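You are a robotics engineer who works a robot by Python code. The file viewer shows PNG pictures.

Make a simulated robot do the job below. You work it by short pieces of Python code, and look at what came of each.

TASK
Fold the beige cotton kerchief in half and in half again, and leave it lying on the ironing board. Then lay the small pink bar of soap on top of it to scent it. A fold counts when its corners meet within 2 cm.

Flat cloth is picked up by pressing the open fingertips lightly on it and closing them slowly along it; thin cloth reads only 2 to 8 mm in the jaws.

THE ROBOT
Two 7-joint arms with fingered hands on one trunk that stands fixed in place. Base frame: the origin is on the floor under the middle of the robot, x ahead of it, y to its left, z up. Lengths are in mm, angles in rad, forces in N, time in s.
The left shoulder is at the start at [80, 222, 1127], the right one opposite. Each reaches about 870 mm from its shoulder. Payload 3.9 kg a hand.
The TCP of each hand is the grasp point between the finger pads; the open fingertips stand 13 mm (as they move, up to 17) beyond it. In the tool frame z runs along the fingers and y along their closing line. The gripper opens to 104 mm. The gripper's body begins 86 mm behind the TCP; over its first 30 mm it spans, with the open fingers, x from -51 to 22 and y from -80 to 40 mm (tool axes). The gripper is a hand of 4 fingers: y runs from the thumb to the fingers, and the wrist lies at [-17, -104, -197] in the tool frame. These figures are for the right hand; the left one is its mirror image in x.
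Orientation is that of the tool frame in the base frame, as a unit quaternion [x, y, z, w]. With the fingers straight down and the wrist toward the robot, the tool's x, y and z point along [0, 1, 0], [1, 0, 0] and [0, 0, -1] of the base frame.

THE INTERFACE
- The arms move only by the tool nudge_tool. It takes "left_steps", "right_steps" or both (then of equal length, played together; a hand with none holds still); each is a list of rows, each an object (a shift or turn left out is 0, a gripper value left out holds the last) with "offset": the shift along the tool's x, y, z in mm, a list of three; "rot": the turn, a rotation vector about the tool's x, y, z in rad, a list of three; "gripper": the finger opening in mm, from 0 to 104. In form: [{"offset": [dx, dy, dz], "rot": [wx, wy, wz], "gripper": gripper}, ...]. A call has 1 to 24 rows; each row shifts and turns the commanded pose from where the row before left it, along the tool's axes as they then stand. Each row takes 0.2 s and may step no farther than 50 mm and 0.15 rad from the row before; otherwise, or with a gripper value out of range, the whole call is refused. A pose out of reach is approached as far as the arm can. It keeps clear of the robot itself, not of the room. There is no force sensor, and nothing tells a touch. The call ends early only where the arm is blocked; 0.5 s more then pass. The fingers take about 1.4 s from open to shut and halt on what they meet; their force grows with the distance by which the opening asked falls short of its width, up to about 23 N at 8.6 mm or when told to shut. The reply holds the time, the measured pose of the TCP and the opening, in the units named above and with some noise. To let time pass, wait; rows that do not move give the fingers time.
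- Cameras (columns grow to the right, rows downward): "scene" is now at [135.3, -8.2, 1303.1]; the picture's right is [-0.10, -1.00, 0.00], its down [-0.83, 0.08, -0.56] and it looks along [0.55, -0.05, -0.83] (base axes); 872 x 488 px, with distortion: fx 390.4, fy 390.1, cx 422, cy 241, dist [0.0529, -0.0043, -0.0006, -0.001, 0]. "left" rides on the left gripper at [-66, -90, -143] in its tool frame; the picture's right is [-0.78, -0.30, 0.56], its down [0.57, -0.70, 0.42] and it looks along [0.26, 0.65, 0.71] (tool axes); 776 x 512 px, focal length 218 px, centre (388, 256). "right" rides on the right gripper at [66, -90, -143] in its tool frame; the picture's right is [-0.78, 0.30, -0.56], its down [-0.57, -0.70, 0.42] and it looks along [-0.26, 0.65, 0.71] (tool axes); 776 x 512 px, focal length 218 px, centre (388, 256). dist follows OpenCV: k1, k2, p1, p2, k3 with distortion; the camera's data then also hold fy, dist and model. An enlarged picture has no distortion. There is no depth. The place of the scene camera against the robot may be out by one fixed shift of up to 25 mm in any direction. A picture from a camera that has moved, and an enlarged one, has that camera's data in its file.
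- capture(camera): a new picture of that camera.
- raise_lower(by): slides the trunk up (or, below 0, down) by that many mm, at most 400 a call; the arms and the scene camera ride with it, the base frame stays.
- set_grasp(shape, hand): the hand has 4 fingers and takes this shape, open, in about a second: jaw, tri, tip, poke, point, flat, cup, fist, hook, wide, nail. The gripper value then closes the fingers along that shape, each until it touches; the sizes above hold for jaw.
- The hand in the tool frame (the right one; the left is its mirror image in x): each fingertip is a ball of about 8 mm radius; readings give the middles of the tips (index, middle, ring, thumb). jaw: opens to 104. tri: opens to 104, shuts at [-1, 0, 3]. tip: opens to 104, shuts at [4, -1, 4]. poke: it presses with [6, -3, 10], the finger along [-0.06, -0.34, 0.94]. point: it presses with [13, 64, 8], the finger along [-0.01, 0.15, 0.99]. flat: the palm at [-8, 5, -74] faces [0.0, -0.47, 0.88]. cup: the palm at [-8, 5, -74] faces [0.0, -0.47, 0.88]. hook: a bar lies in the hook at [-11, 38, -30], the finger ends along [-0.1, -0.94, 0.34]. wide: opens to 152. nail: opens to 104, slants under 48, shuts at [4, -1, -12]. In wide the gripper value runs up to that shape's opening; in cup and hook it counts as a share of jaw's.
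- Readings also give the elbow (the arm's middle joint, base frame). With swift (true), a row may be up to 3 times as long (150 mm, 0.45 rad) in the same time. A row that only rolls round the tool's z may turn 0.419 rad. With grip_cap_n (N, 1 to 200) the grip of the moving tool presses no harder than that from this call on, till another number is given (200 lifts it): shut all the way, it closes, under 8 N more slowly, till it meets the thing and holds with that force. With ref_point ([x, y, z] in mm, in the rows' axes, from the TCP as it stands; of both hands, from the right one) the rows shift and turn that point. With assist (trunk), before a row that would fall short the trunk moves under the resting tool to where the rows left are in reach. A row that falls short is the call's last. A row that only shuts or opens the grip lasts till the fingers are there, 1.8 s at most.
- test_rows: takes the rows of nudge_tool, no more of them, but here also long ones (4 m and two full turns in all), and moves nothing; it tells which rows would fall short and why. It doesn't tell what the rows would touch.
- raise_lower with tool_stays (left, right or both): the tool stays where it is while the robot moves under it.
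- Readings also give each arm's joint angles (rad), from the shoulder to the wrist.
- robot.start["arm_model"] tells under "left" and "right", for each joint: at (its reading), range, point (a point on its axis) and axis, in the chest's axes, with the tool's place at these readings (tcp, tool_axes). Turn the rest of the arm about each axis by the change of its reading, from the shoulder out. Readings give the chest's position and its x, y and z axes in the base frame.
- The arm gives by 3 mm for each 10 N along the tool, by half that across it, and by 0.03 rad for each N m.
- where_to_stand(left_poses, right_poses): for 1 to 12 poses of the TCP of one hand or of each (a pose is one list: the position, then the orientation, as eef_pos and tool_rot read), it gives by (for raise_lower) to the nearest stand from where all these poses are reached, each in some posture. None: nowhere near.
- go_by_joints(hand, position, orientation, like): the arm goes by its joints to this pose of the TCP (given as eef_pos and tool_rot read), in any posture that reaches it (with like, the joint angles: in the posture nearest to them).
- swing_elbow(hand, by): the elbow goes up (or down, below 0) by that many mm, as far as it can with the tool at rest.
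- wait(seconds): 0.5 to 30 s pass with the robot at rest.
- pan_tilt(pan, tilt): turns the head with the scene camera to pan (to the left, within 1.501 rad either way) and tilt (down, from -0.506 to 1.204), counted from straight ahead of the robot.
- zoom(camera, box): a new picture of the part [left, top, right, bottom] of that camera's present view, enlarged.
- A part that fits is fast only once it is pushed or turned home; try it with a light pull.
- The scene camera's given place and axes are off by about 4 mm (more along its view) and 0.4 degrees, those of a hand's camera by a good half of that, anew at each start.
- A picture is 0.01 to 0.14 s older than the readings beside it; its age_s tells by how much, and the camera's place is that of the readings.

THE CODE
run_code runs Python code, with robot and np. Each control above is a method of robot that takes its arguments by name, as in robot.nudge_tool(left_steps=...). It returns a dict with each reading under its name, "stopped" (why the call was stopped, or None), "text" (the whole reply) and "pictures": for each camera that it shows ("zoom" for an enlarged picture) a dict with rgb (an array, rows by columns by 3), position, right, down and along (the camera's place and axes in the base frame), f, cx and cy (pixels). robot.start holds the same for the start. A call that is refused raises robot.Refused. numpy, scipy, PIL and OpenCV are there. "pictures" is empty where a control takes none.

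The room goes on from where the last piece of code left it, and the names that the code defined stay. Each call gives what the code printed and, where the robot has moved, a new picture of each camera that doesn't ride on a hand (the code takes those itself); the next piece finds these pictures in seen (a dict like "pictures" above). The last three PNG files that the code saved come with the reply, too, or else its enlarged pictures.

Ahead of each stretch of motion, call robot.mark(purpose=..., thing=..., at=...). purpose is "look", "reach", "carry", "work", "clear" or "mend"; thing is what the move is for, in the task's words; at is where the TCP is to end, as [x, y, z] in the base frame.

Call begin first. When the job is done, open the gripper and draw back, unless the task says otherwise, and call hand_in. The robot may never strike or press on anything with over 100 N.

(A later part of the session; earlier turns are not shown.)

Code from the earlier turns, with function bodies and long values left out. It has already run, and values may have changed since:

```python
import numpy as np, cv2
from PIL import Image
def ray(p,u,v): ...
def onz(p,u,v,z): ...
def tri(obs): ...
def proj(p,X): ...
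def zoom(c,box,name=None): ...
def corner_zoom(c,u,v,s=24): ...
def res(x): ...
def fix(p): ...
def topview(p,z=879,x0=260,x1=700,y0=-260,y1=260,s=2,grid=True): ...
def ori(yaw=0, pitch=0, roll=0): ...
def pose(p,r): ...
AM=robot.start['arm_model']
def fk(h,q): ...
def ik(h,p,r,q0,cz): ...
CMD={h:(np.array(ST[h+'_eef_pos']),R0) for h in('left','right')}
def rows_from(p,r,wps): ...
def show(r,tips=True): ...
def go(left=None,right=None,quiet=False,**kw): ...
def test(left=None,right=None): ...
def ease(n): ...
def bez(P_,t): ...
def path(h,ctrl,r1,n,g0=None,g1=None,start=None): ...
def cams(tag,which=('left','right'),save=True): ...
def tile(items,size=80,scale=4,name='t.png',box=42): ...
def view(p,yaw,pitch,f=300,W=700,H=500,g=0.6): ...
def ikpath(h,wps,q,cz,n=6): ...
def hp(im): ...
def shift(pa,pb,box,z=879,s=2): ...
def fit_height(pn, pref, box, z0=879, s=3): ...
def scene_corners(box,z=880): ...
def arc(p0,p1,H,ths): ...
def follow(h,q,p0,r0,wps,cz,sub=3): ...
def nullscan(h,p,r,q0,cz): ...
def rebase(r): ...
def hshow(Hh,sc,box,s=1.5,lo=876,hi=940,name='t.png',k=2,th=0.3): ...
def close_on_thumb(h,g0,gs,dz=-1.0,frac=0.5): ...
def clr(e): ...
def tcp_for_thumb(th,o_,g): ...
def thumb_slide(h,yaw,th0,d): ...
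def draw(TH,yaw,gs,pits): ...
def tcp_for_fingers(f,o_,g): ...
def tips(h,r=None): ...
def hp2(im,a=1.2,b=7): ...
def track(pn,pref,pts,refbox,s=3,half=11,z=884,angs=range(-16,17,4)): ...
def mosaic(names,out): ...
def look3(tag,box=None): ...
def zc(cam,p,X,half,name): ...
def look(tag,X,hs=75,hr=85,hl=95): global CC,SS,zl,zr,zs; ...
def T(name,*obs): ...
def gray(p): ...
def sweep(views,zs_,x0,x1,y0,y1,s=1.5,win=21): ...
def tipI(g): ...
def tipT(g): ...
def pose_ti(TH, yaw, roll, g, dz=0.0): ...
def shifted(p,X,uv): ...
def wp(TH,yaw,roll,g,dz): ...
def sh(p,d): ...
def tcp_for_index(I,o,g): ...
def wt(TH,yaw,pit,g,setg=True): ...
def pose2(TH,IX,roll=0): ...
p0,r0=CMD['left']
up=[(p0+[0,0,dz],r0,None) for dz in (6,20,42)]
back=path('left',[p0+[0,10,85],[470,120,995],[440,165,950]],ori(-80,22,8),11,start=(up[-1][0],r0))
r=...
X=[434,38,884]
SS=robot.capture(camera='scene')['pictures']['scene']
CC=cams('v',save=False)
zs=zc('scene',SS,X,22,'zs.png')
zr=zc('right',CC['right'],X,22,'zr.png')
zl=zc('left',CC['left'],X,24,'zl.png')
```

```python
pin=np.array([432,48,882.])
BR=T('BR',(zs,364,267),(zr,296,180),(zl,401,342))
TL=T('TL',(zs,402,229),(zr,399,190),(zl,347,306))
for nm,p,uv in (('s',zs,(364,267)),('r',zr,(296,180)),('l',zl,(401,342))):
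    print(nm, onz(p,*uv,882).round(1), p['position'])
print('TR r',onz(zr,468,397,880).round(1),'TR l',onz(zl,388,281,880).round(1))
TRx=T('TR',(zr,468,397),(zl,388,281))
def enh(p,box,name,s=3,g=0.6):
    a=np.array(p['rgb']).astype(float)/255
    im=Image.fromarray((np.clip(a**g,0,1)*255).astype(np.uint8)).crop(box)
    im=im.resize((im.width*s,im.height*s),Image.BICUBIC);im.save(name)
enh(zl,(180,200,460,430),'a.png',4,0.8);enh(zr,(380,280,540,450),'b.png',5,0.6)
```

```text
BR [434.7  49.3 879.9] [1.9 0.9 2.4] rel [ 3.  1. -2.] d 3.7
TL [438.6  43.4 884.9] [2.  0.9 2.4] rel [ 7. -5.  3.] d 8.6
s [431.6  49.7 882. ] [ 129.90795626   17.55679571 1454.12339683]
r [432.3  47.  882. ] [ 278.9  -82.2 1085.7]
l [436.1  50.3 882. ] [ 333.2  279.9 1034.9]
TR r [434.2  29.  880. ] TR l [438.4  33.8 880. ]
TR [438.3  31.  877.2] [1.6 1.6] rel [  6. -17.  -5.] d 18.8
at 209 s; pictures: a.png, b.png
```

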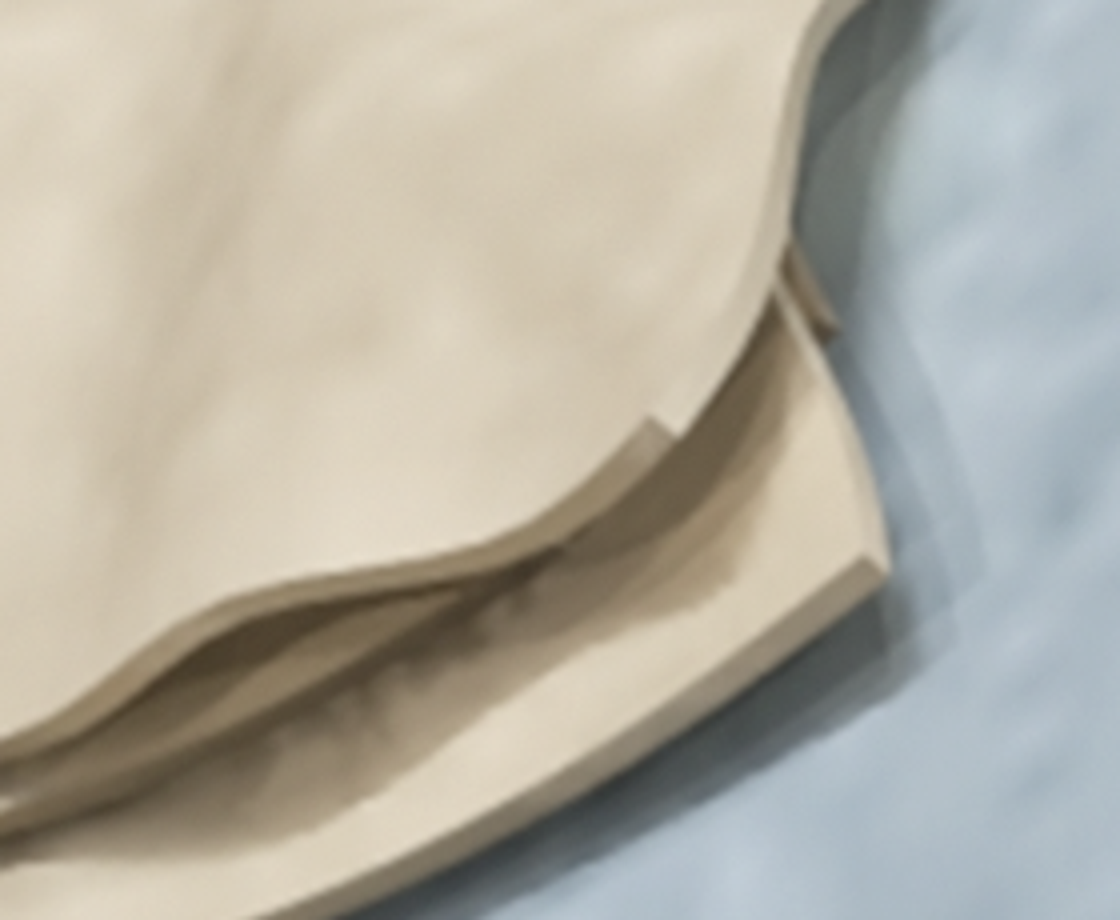

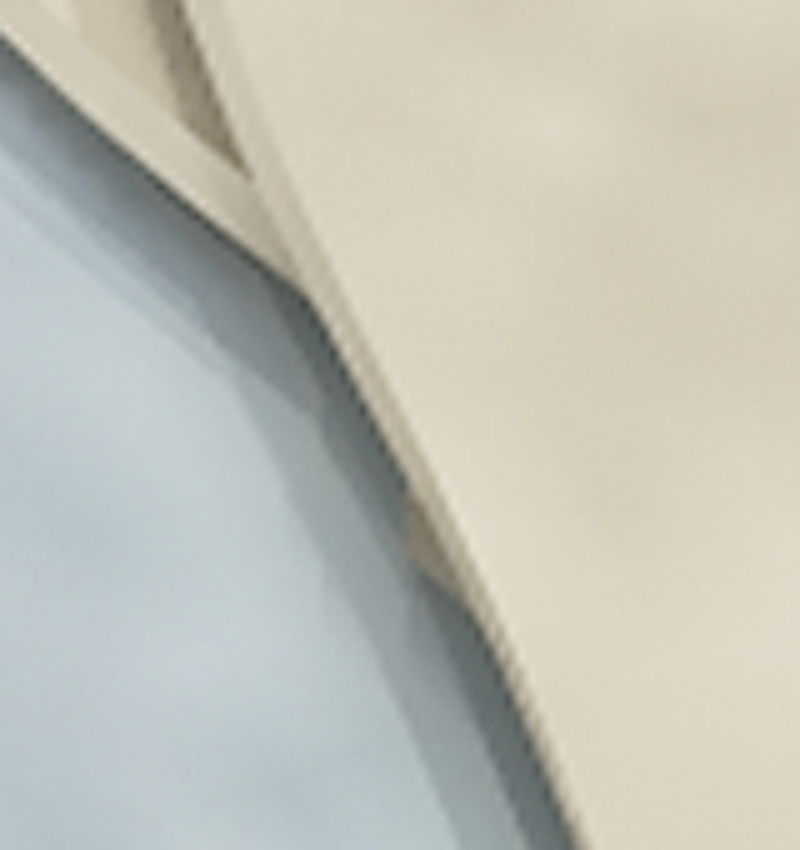

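```python
for zBR in (881.5,883):
    B0=onz(zs,364,267,zBR)
    r2=shifted(zr,B0,(296,180));l2=shifted(zl,B0,(399.5,342))
    pin=B0
    print('BR',B0.round(1))
    T('TL',(zs,402,229),(r2,399,190),(l2,346,306))
    T('TR',(r2,462,388),(l2,389,282.5))
    print(' TR on 879.5', onz(r2,462,388,879.5).round(1), onz(l2,389,282.5,879.5).round(1))
    for z in (883,884.5,886): 
        b=onz(l2,320,337.5,z);print(' BL',b.round(1),np.linalg.norm(b-B0).round(1))
X=[575,15,890]
zs2=zc('scene',SS,X,22,'zs.png');zl2=zc('left',CC['left'],X,22,'zl.png')
```

```text
shift [-1.2  2.1  0.4]
shift [-4.1 -1.2 -1. ]
BR [431.9  49.8 881.5]
TL [435.7  43.9 886.5] [0.1 0.1 0. ] rel [ 4. -6.  5.] d 8.6
TR [434.3  32.8 878.8] [0. 0.] rel [  2. -17.  -3.] d 17.3
 TR on 879.5 [433.8  32.4 879.5] [433.7  34.  879.5]
 BL [442.7  41.  883. ] 14.0
 BL [441.6  43.4 884.5] 12.0
 BL [440.5  45.7 886. ] 10.5
shift [-1.2  2.7  0.9]
shift [-4.6 -2.  -0.1]
BR [431.1  49.7 883. ]
TL [434.9  43.8 888. ] [0.1 0.1 0. ] rel [ 4. -6.  5.] d 8.6
TR [433.4  32.8 880.3] [0. 0.] rel [  2. -17.  -3.] d 17.3
 TR on 879.5 [434.1  33.3 879.5] [434.   31.5 879.5]
 BL [443.   38.6 883. ] 16.3
 BL [441.9  41.  884.5] 14.0
 BL [440.7  43.3 886. ] 12.0
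at 209 s; pictures: zs.png, zl.png
```

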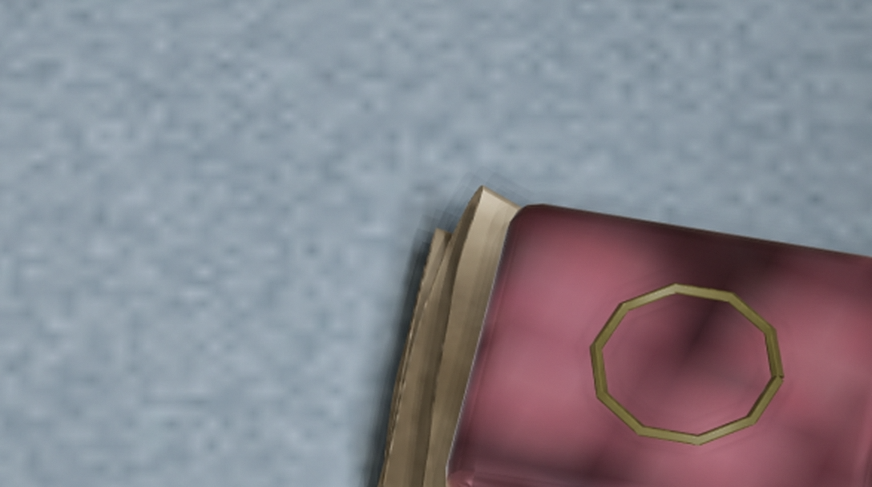

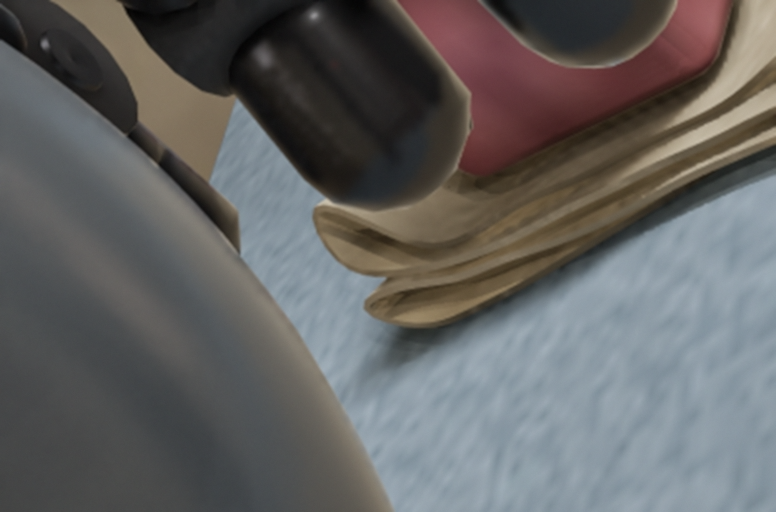

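```python
l3=dict(zl2);l3['position']=np.array(zl2['position'])+[-4.3,-1.6,-0.6]
FR=T('FR',(zs2,438,231),(l3,365,306));FL=T('FL',(zs2,483,187),(l3,316,210))
print('FL-FR',(FL-FR).round(1),np.linalg.norm(FL-FR).round(1))
zs=zc('scene',SS,[490,-35,890],62,'zs.png')
tv=topview(zs,886,360,620,-160,90,3)
(Image.fromarray(tv) if isinstance(tv,np.ndarray) else tv).save('tv.png')
```

```text
FR [579.8  15.3 888.3] [0.1 0.1] rel [149. -34.   5.] d 152.7
FL [576.7   7.9 902.8] [0.3 0.3] rel [146. -42.  20.] d 152.8
FL-FR [-3.1 -7.4 14.5] 16.6
at 209 s; pictures: zs.png, tv.png
```

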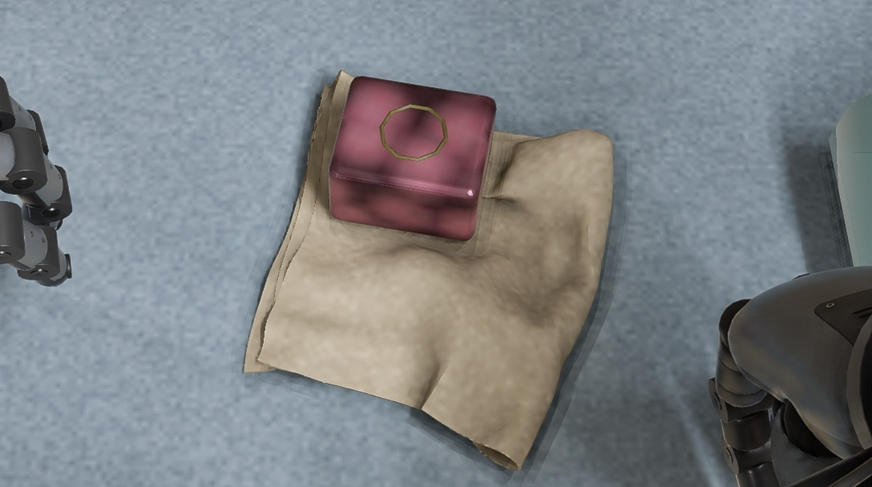

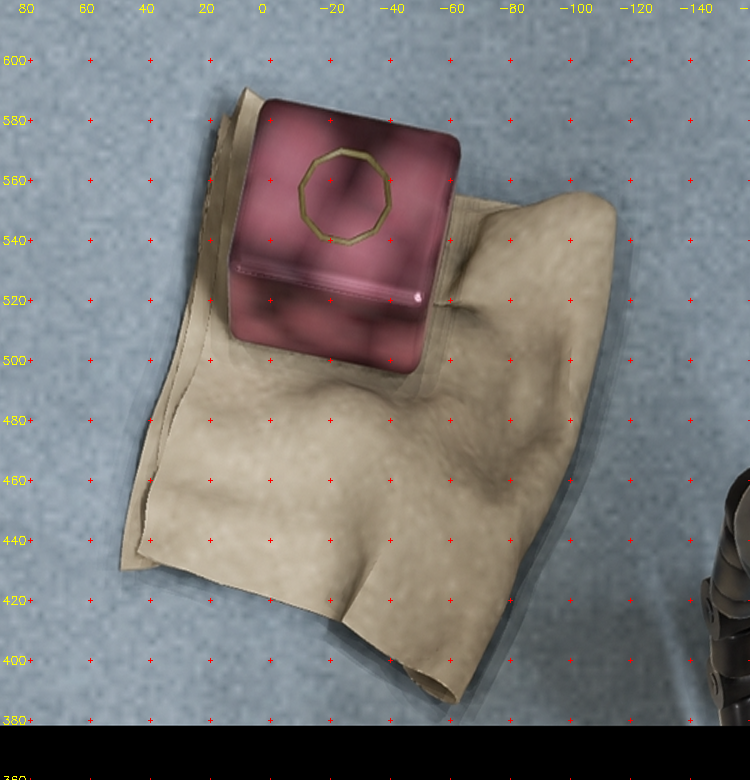

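```python
r=robot.wait(seconds=6)
X=[434,38,884]
SS=robot.capture(camera='scene')['pictures']['scene'];CC=cams('v',save=False)
zsA=zc('scene',SS,[575,15,890],22,'zs.png');zrA=zc('right',CC['right'],X,22,'zr.png');zlA=zc('left',CC['left'],X,24,'zl.png')
print(r['right_elbow'],clr(np.array(r['right_elbow'])))
```

```text
[148.4, -468.4, 1146.2] 91.79999999999995
at 215 s; pictures: scene, zs.png, zr.png, zl.png
```

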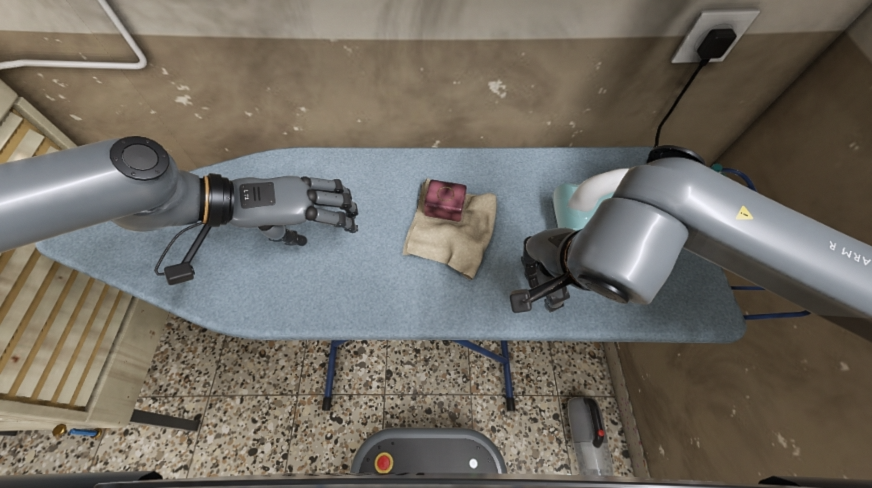

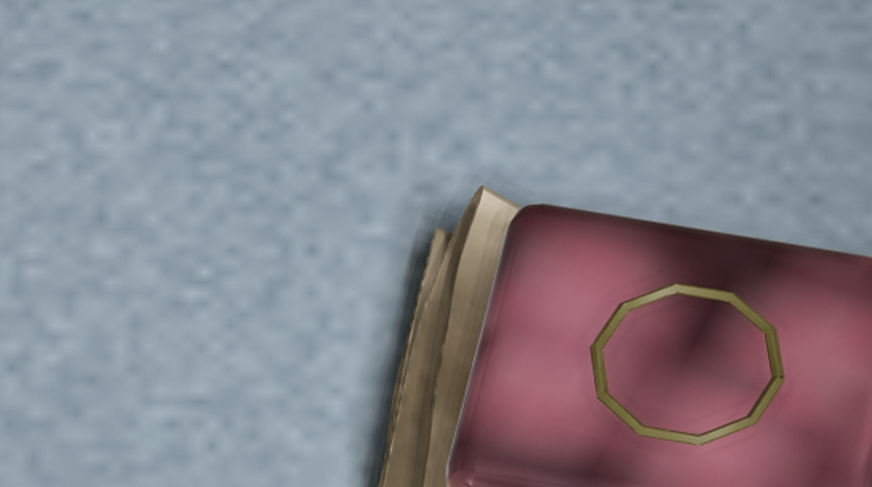

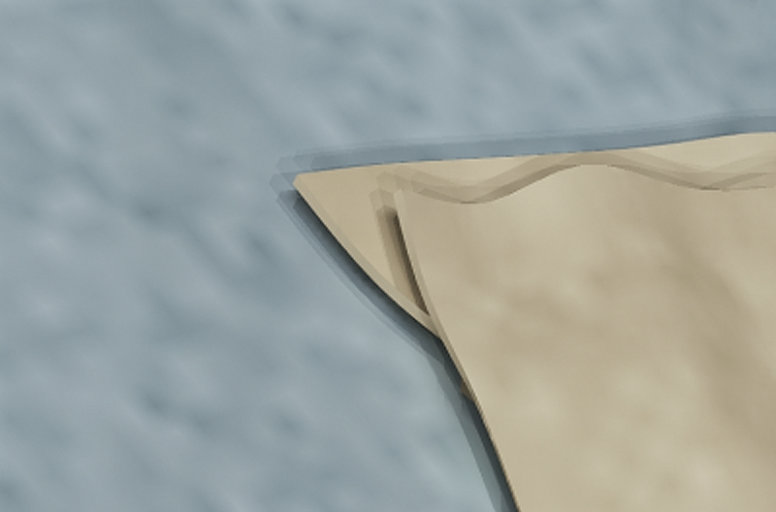

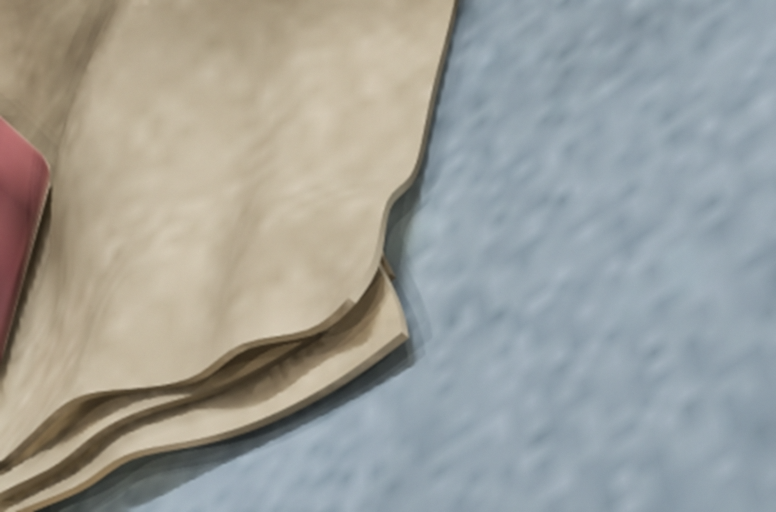

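```python
q=np.array(r['right_joint angles']);cz=r['chest position'][2]
pR,rR=CMD['right']
for tgt,o in (([325,-158,940],rR),([315,-160,936],rR),([310,-150,945],rR),([320,-165,940],ori(10,-20,-8)),([320,-165,940],ori(10,-8,-8))):
    w=path('right',[tgt],o,4)
    out=follow('right',q,pR,rR,w,cz)
    print(tgt,[ (np.round(x[2]).tolist(),round(clr(x[2]))) for x in out[-1:]],np.round(out[-1][0],2),np.round(out[-1][1],2))
print(AM['right']['range'])
```

```text
[325, -158, 940] [([163.0, -482.0, 1187.0], 51)] [ 0.35  1.22 -0.72  2.46 -2.45  1.47 -2.2 ] 0.17
[315, -160, 936] [([168.0, -484.0, 1196.0], 42)] [ 0.39  1.25 -0.78  2.46 -2.43  1.45 -2.16] 5.27
[310, -150, 945] [([318.0, -334.0, 1444.0], 93)] [ 2.03  0.93 -2.32  2.46 -2.28  0.91 -1.24] 0.01
[320, -165, 940] [([144.0, -472.0, 1151.0], 87)] [ 0.21  1.11 -0.55  2.41 -2.4   1.58 -2.36] 0.0
[320, -165, 940] [([143.0, -485.0, 1180.0], 58)] [ 0.24  1.22 -0.64  2.46 -2.5   1.42 -2.24] 18.86
[[-1.15192, 2.96706], [-0.40143, 2.56563], [-2.56563, 2.56563], [0.03491, 2.51327], [-2.86234, 2.86234], [-2.00713, 2.00713], [-3.00197, 3.00197]]
at 215 s; pictures: none, as the robot has not moved
```

```python
robot.mark(purpose='clear',thing='beige cotton kerchief',at=[348,-158,936])
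r=robot.nudge_tool(right_steps=[{'gripper':72}])
show(r);print(r['right_elbow'],tips('right',r).round(0))
SS=robot.capture(camera='scene')['pictures']['scene']
zs=zc('scene',SS,[480,-35,890],90,'zs.png')
```

```text
t 216.8 stopped None
left [443.  163.8 947.7] err [ 3.  -1.2 -2.3] rot err [-0.004 -0.007 -0.002] gap 70.8
   tips [[-10.5, 43.0, 3.9], [11.2, 44.7, 3.9], [33.2, 43.4, -0.5], [0.3, -44.1, 2.4]] z [959.  962.6 969.1 928.8]
right [ 347.9 -159.6  935.5] err [-0.1 -1.6 -0.5] rot err [-0.001  0.    -0.003] gap 69.6
   tips [[10.4, 44.7, 3.3], [-11.2, 43.7, 3.6], [-33.3, 44.1, -0.3], [-0.1, -45.7, 3.2]] z [920.1 923.  929.6 943.5]
[145.6, -469.0, 1148.8] [[ 388. -143.  920.]
 [ 391. -164.  923.]
 [ 397. -185.  930.]
 [ 304. -168.  944.]]
at 217 s; pictures: scene, zs.png
```

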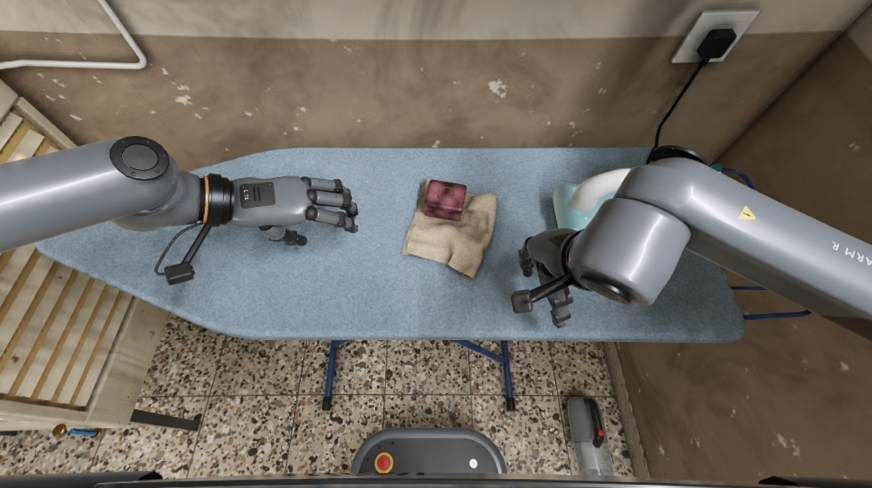

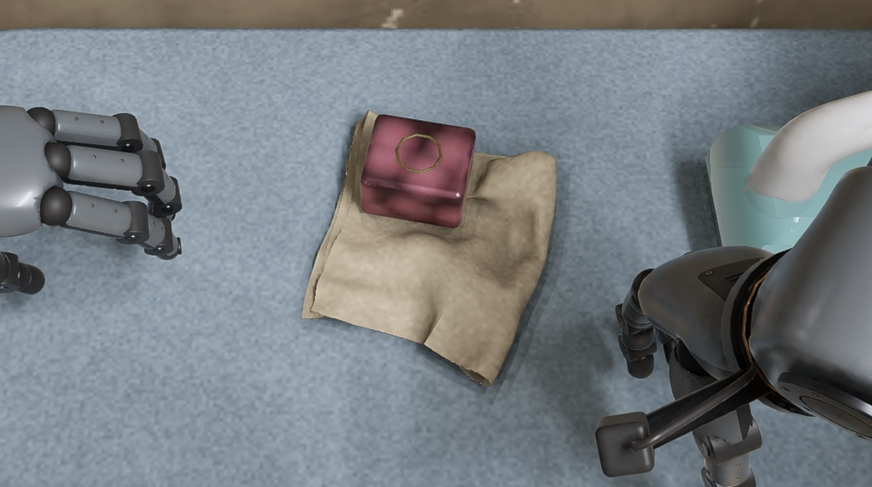

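Request:
hand_in()

```text
Handed in.
```

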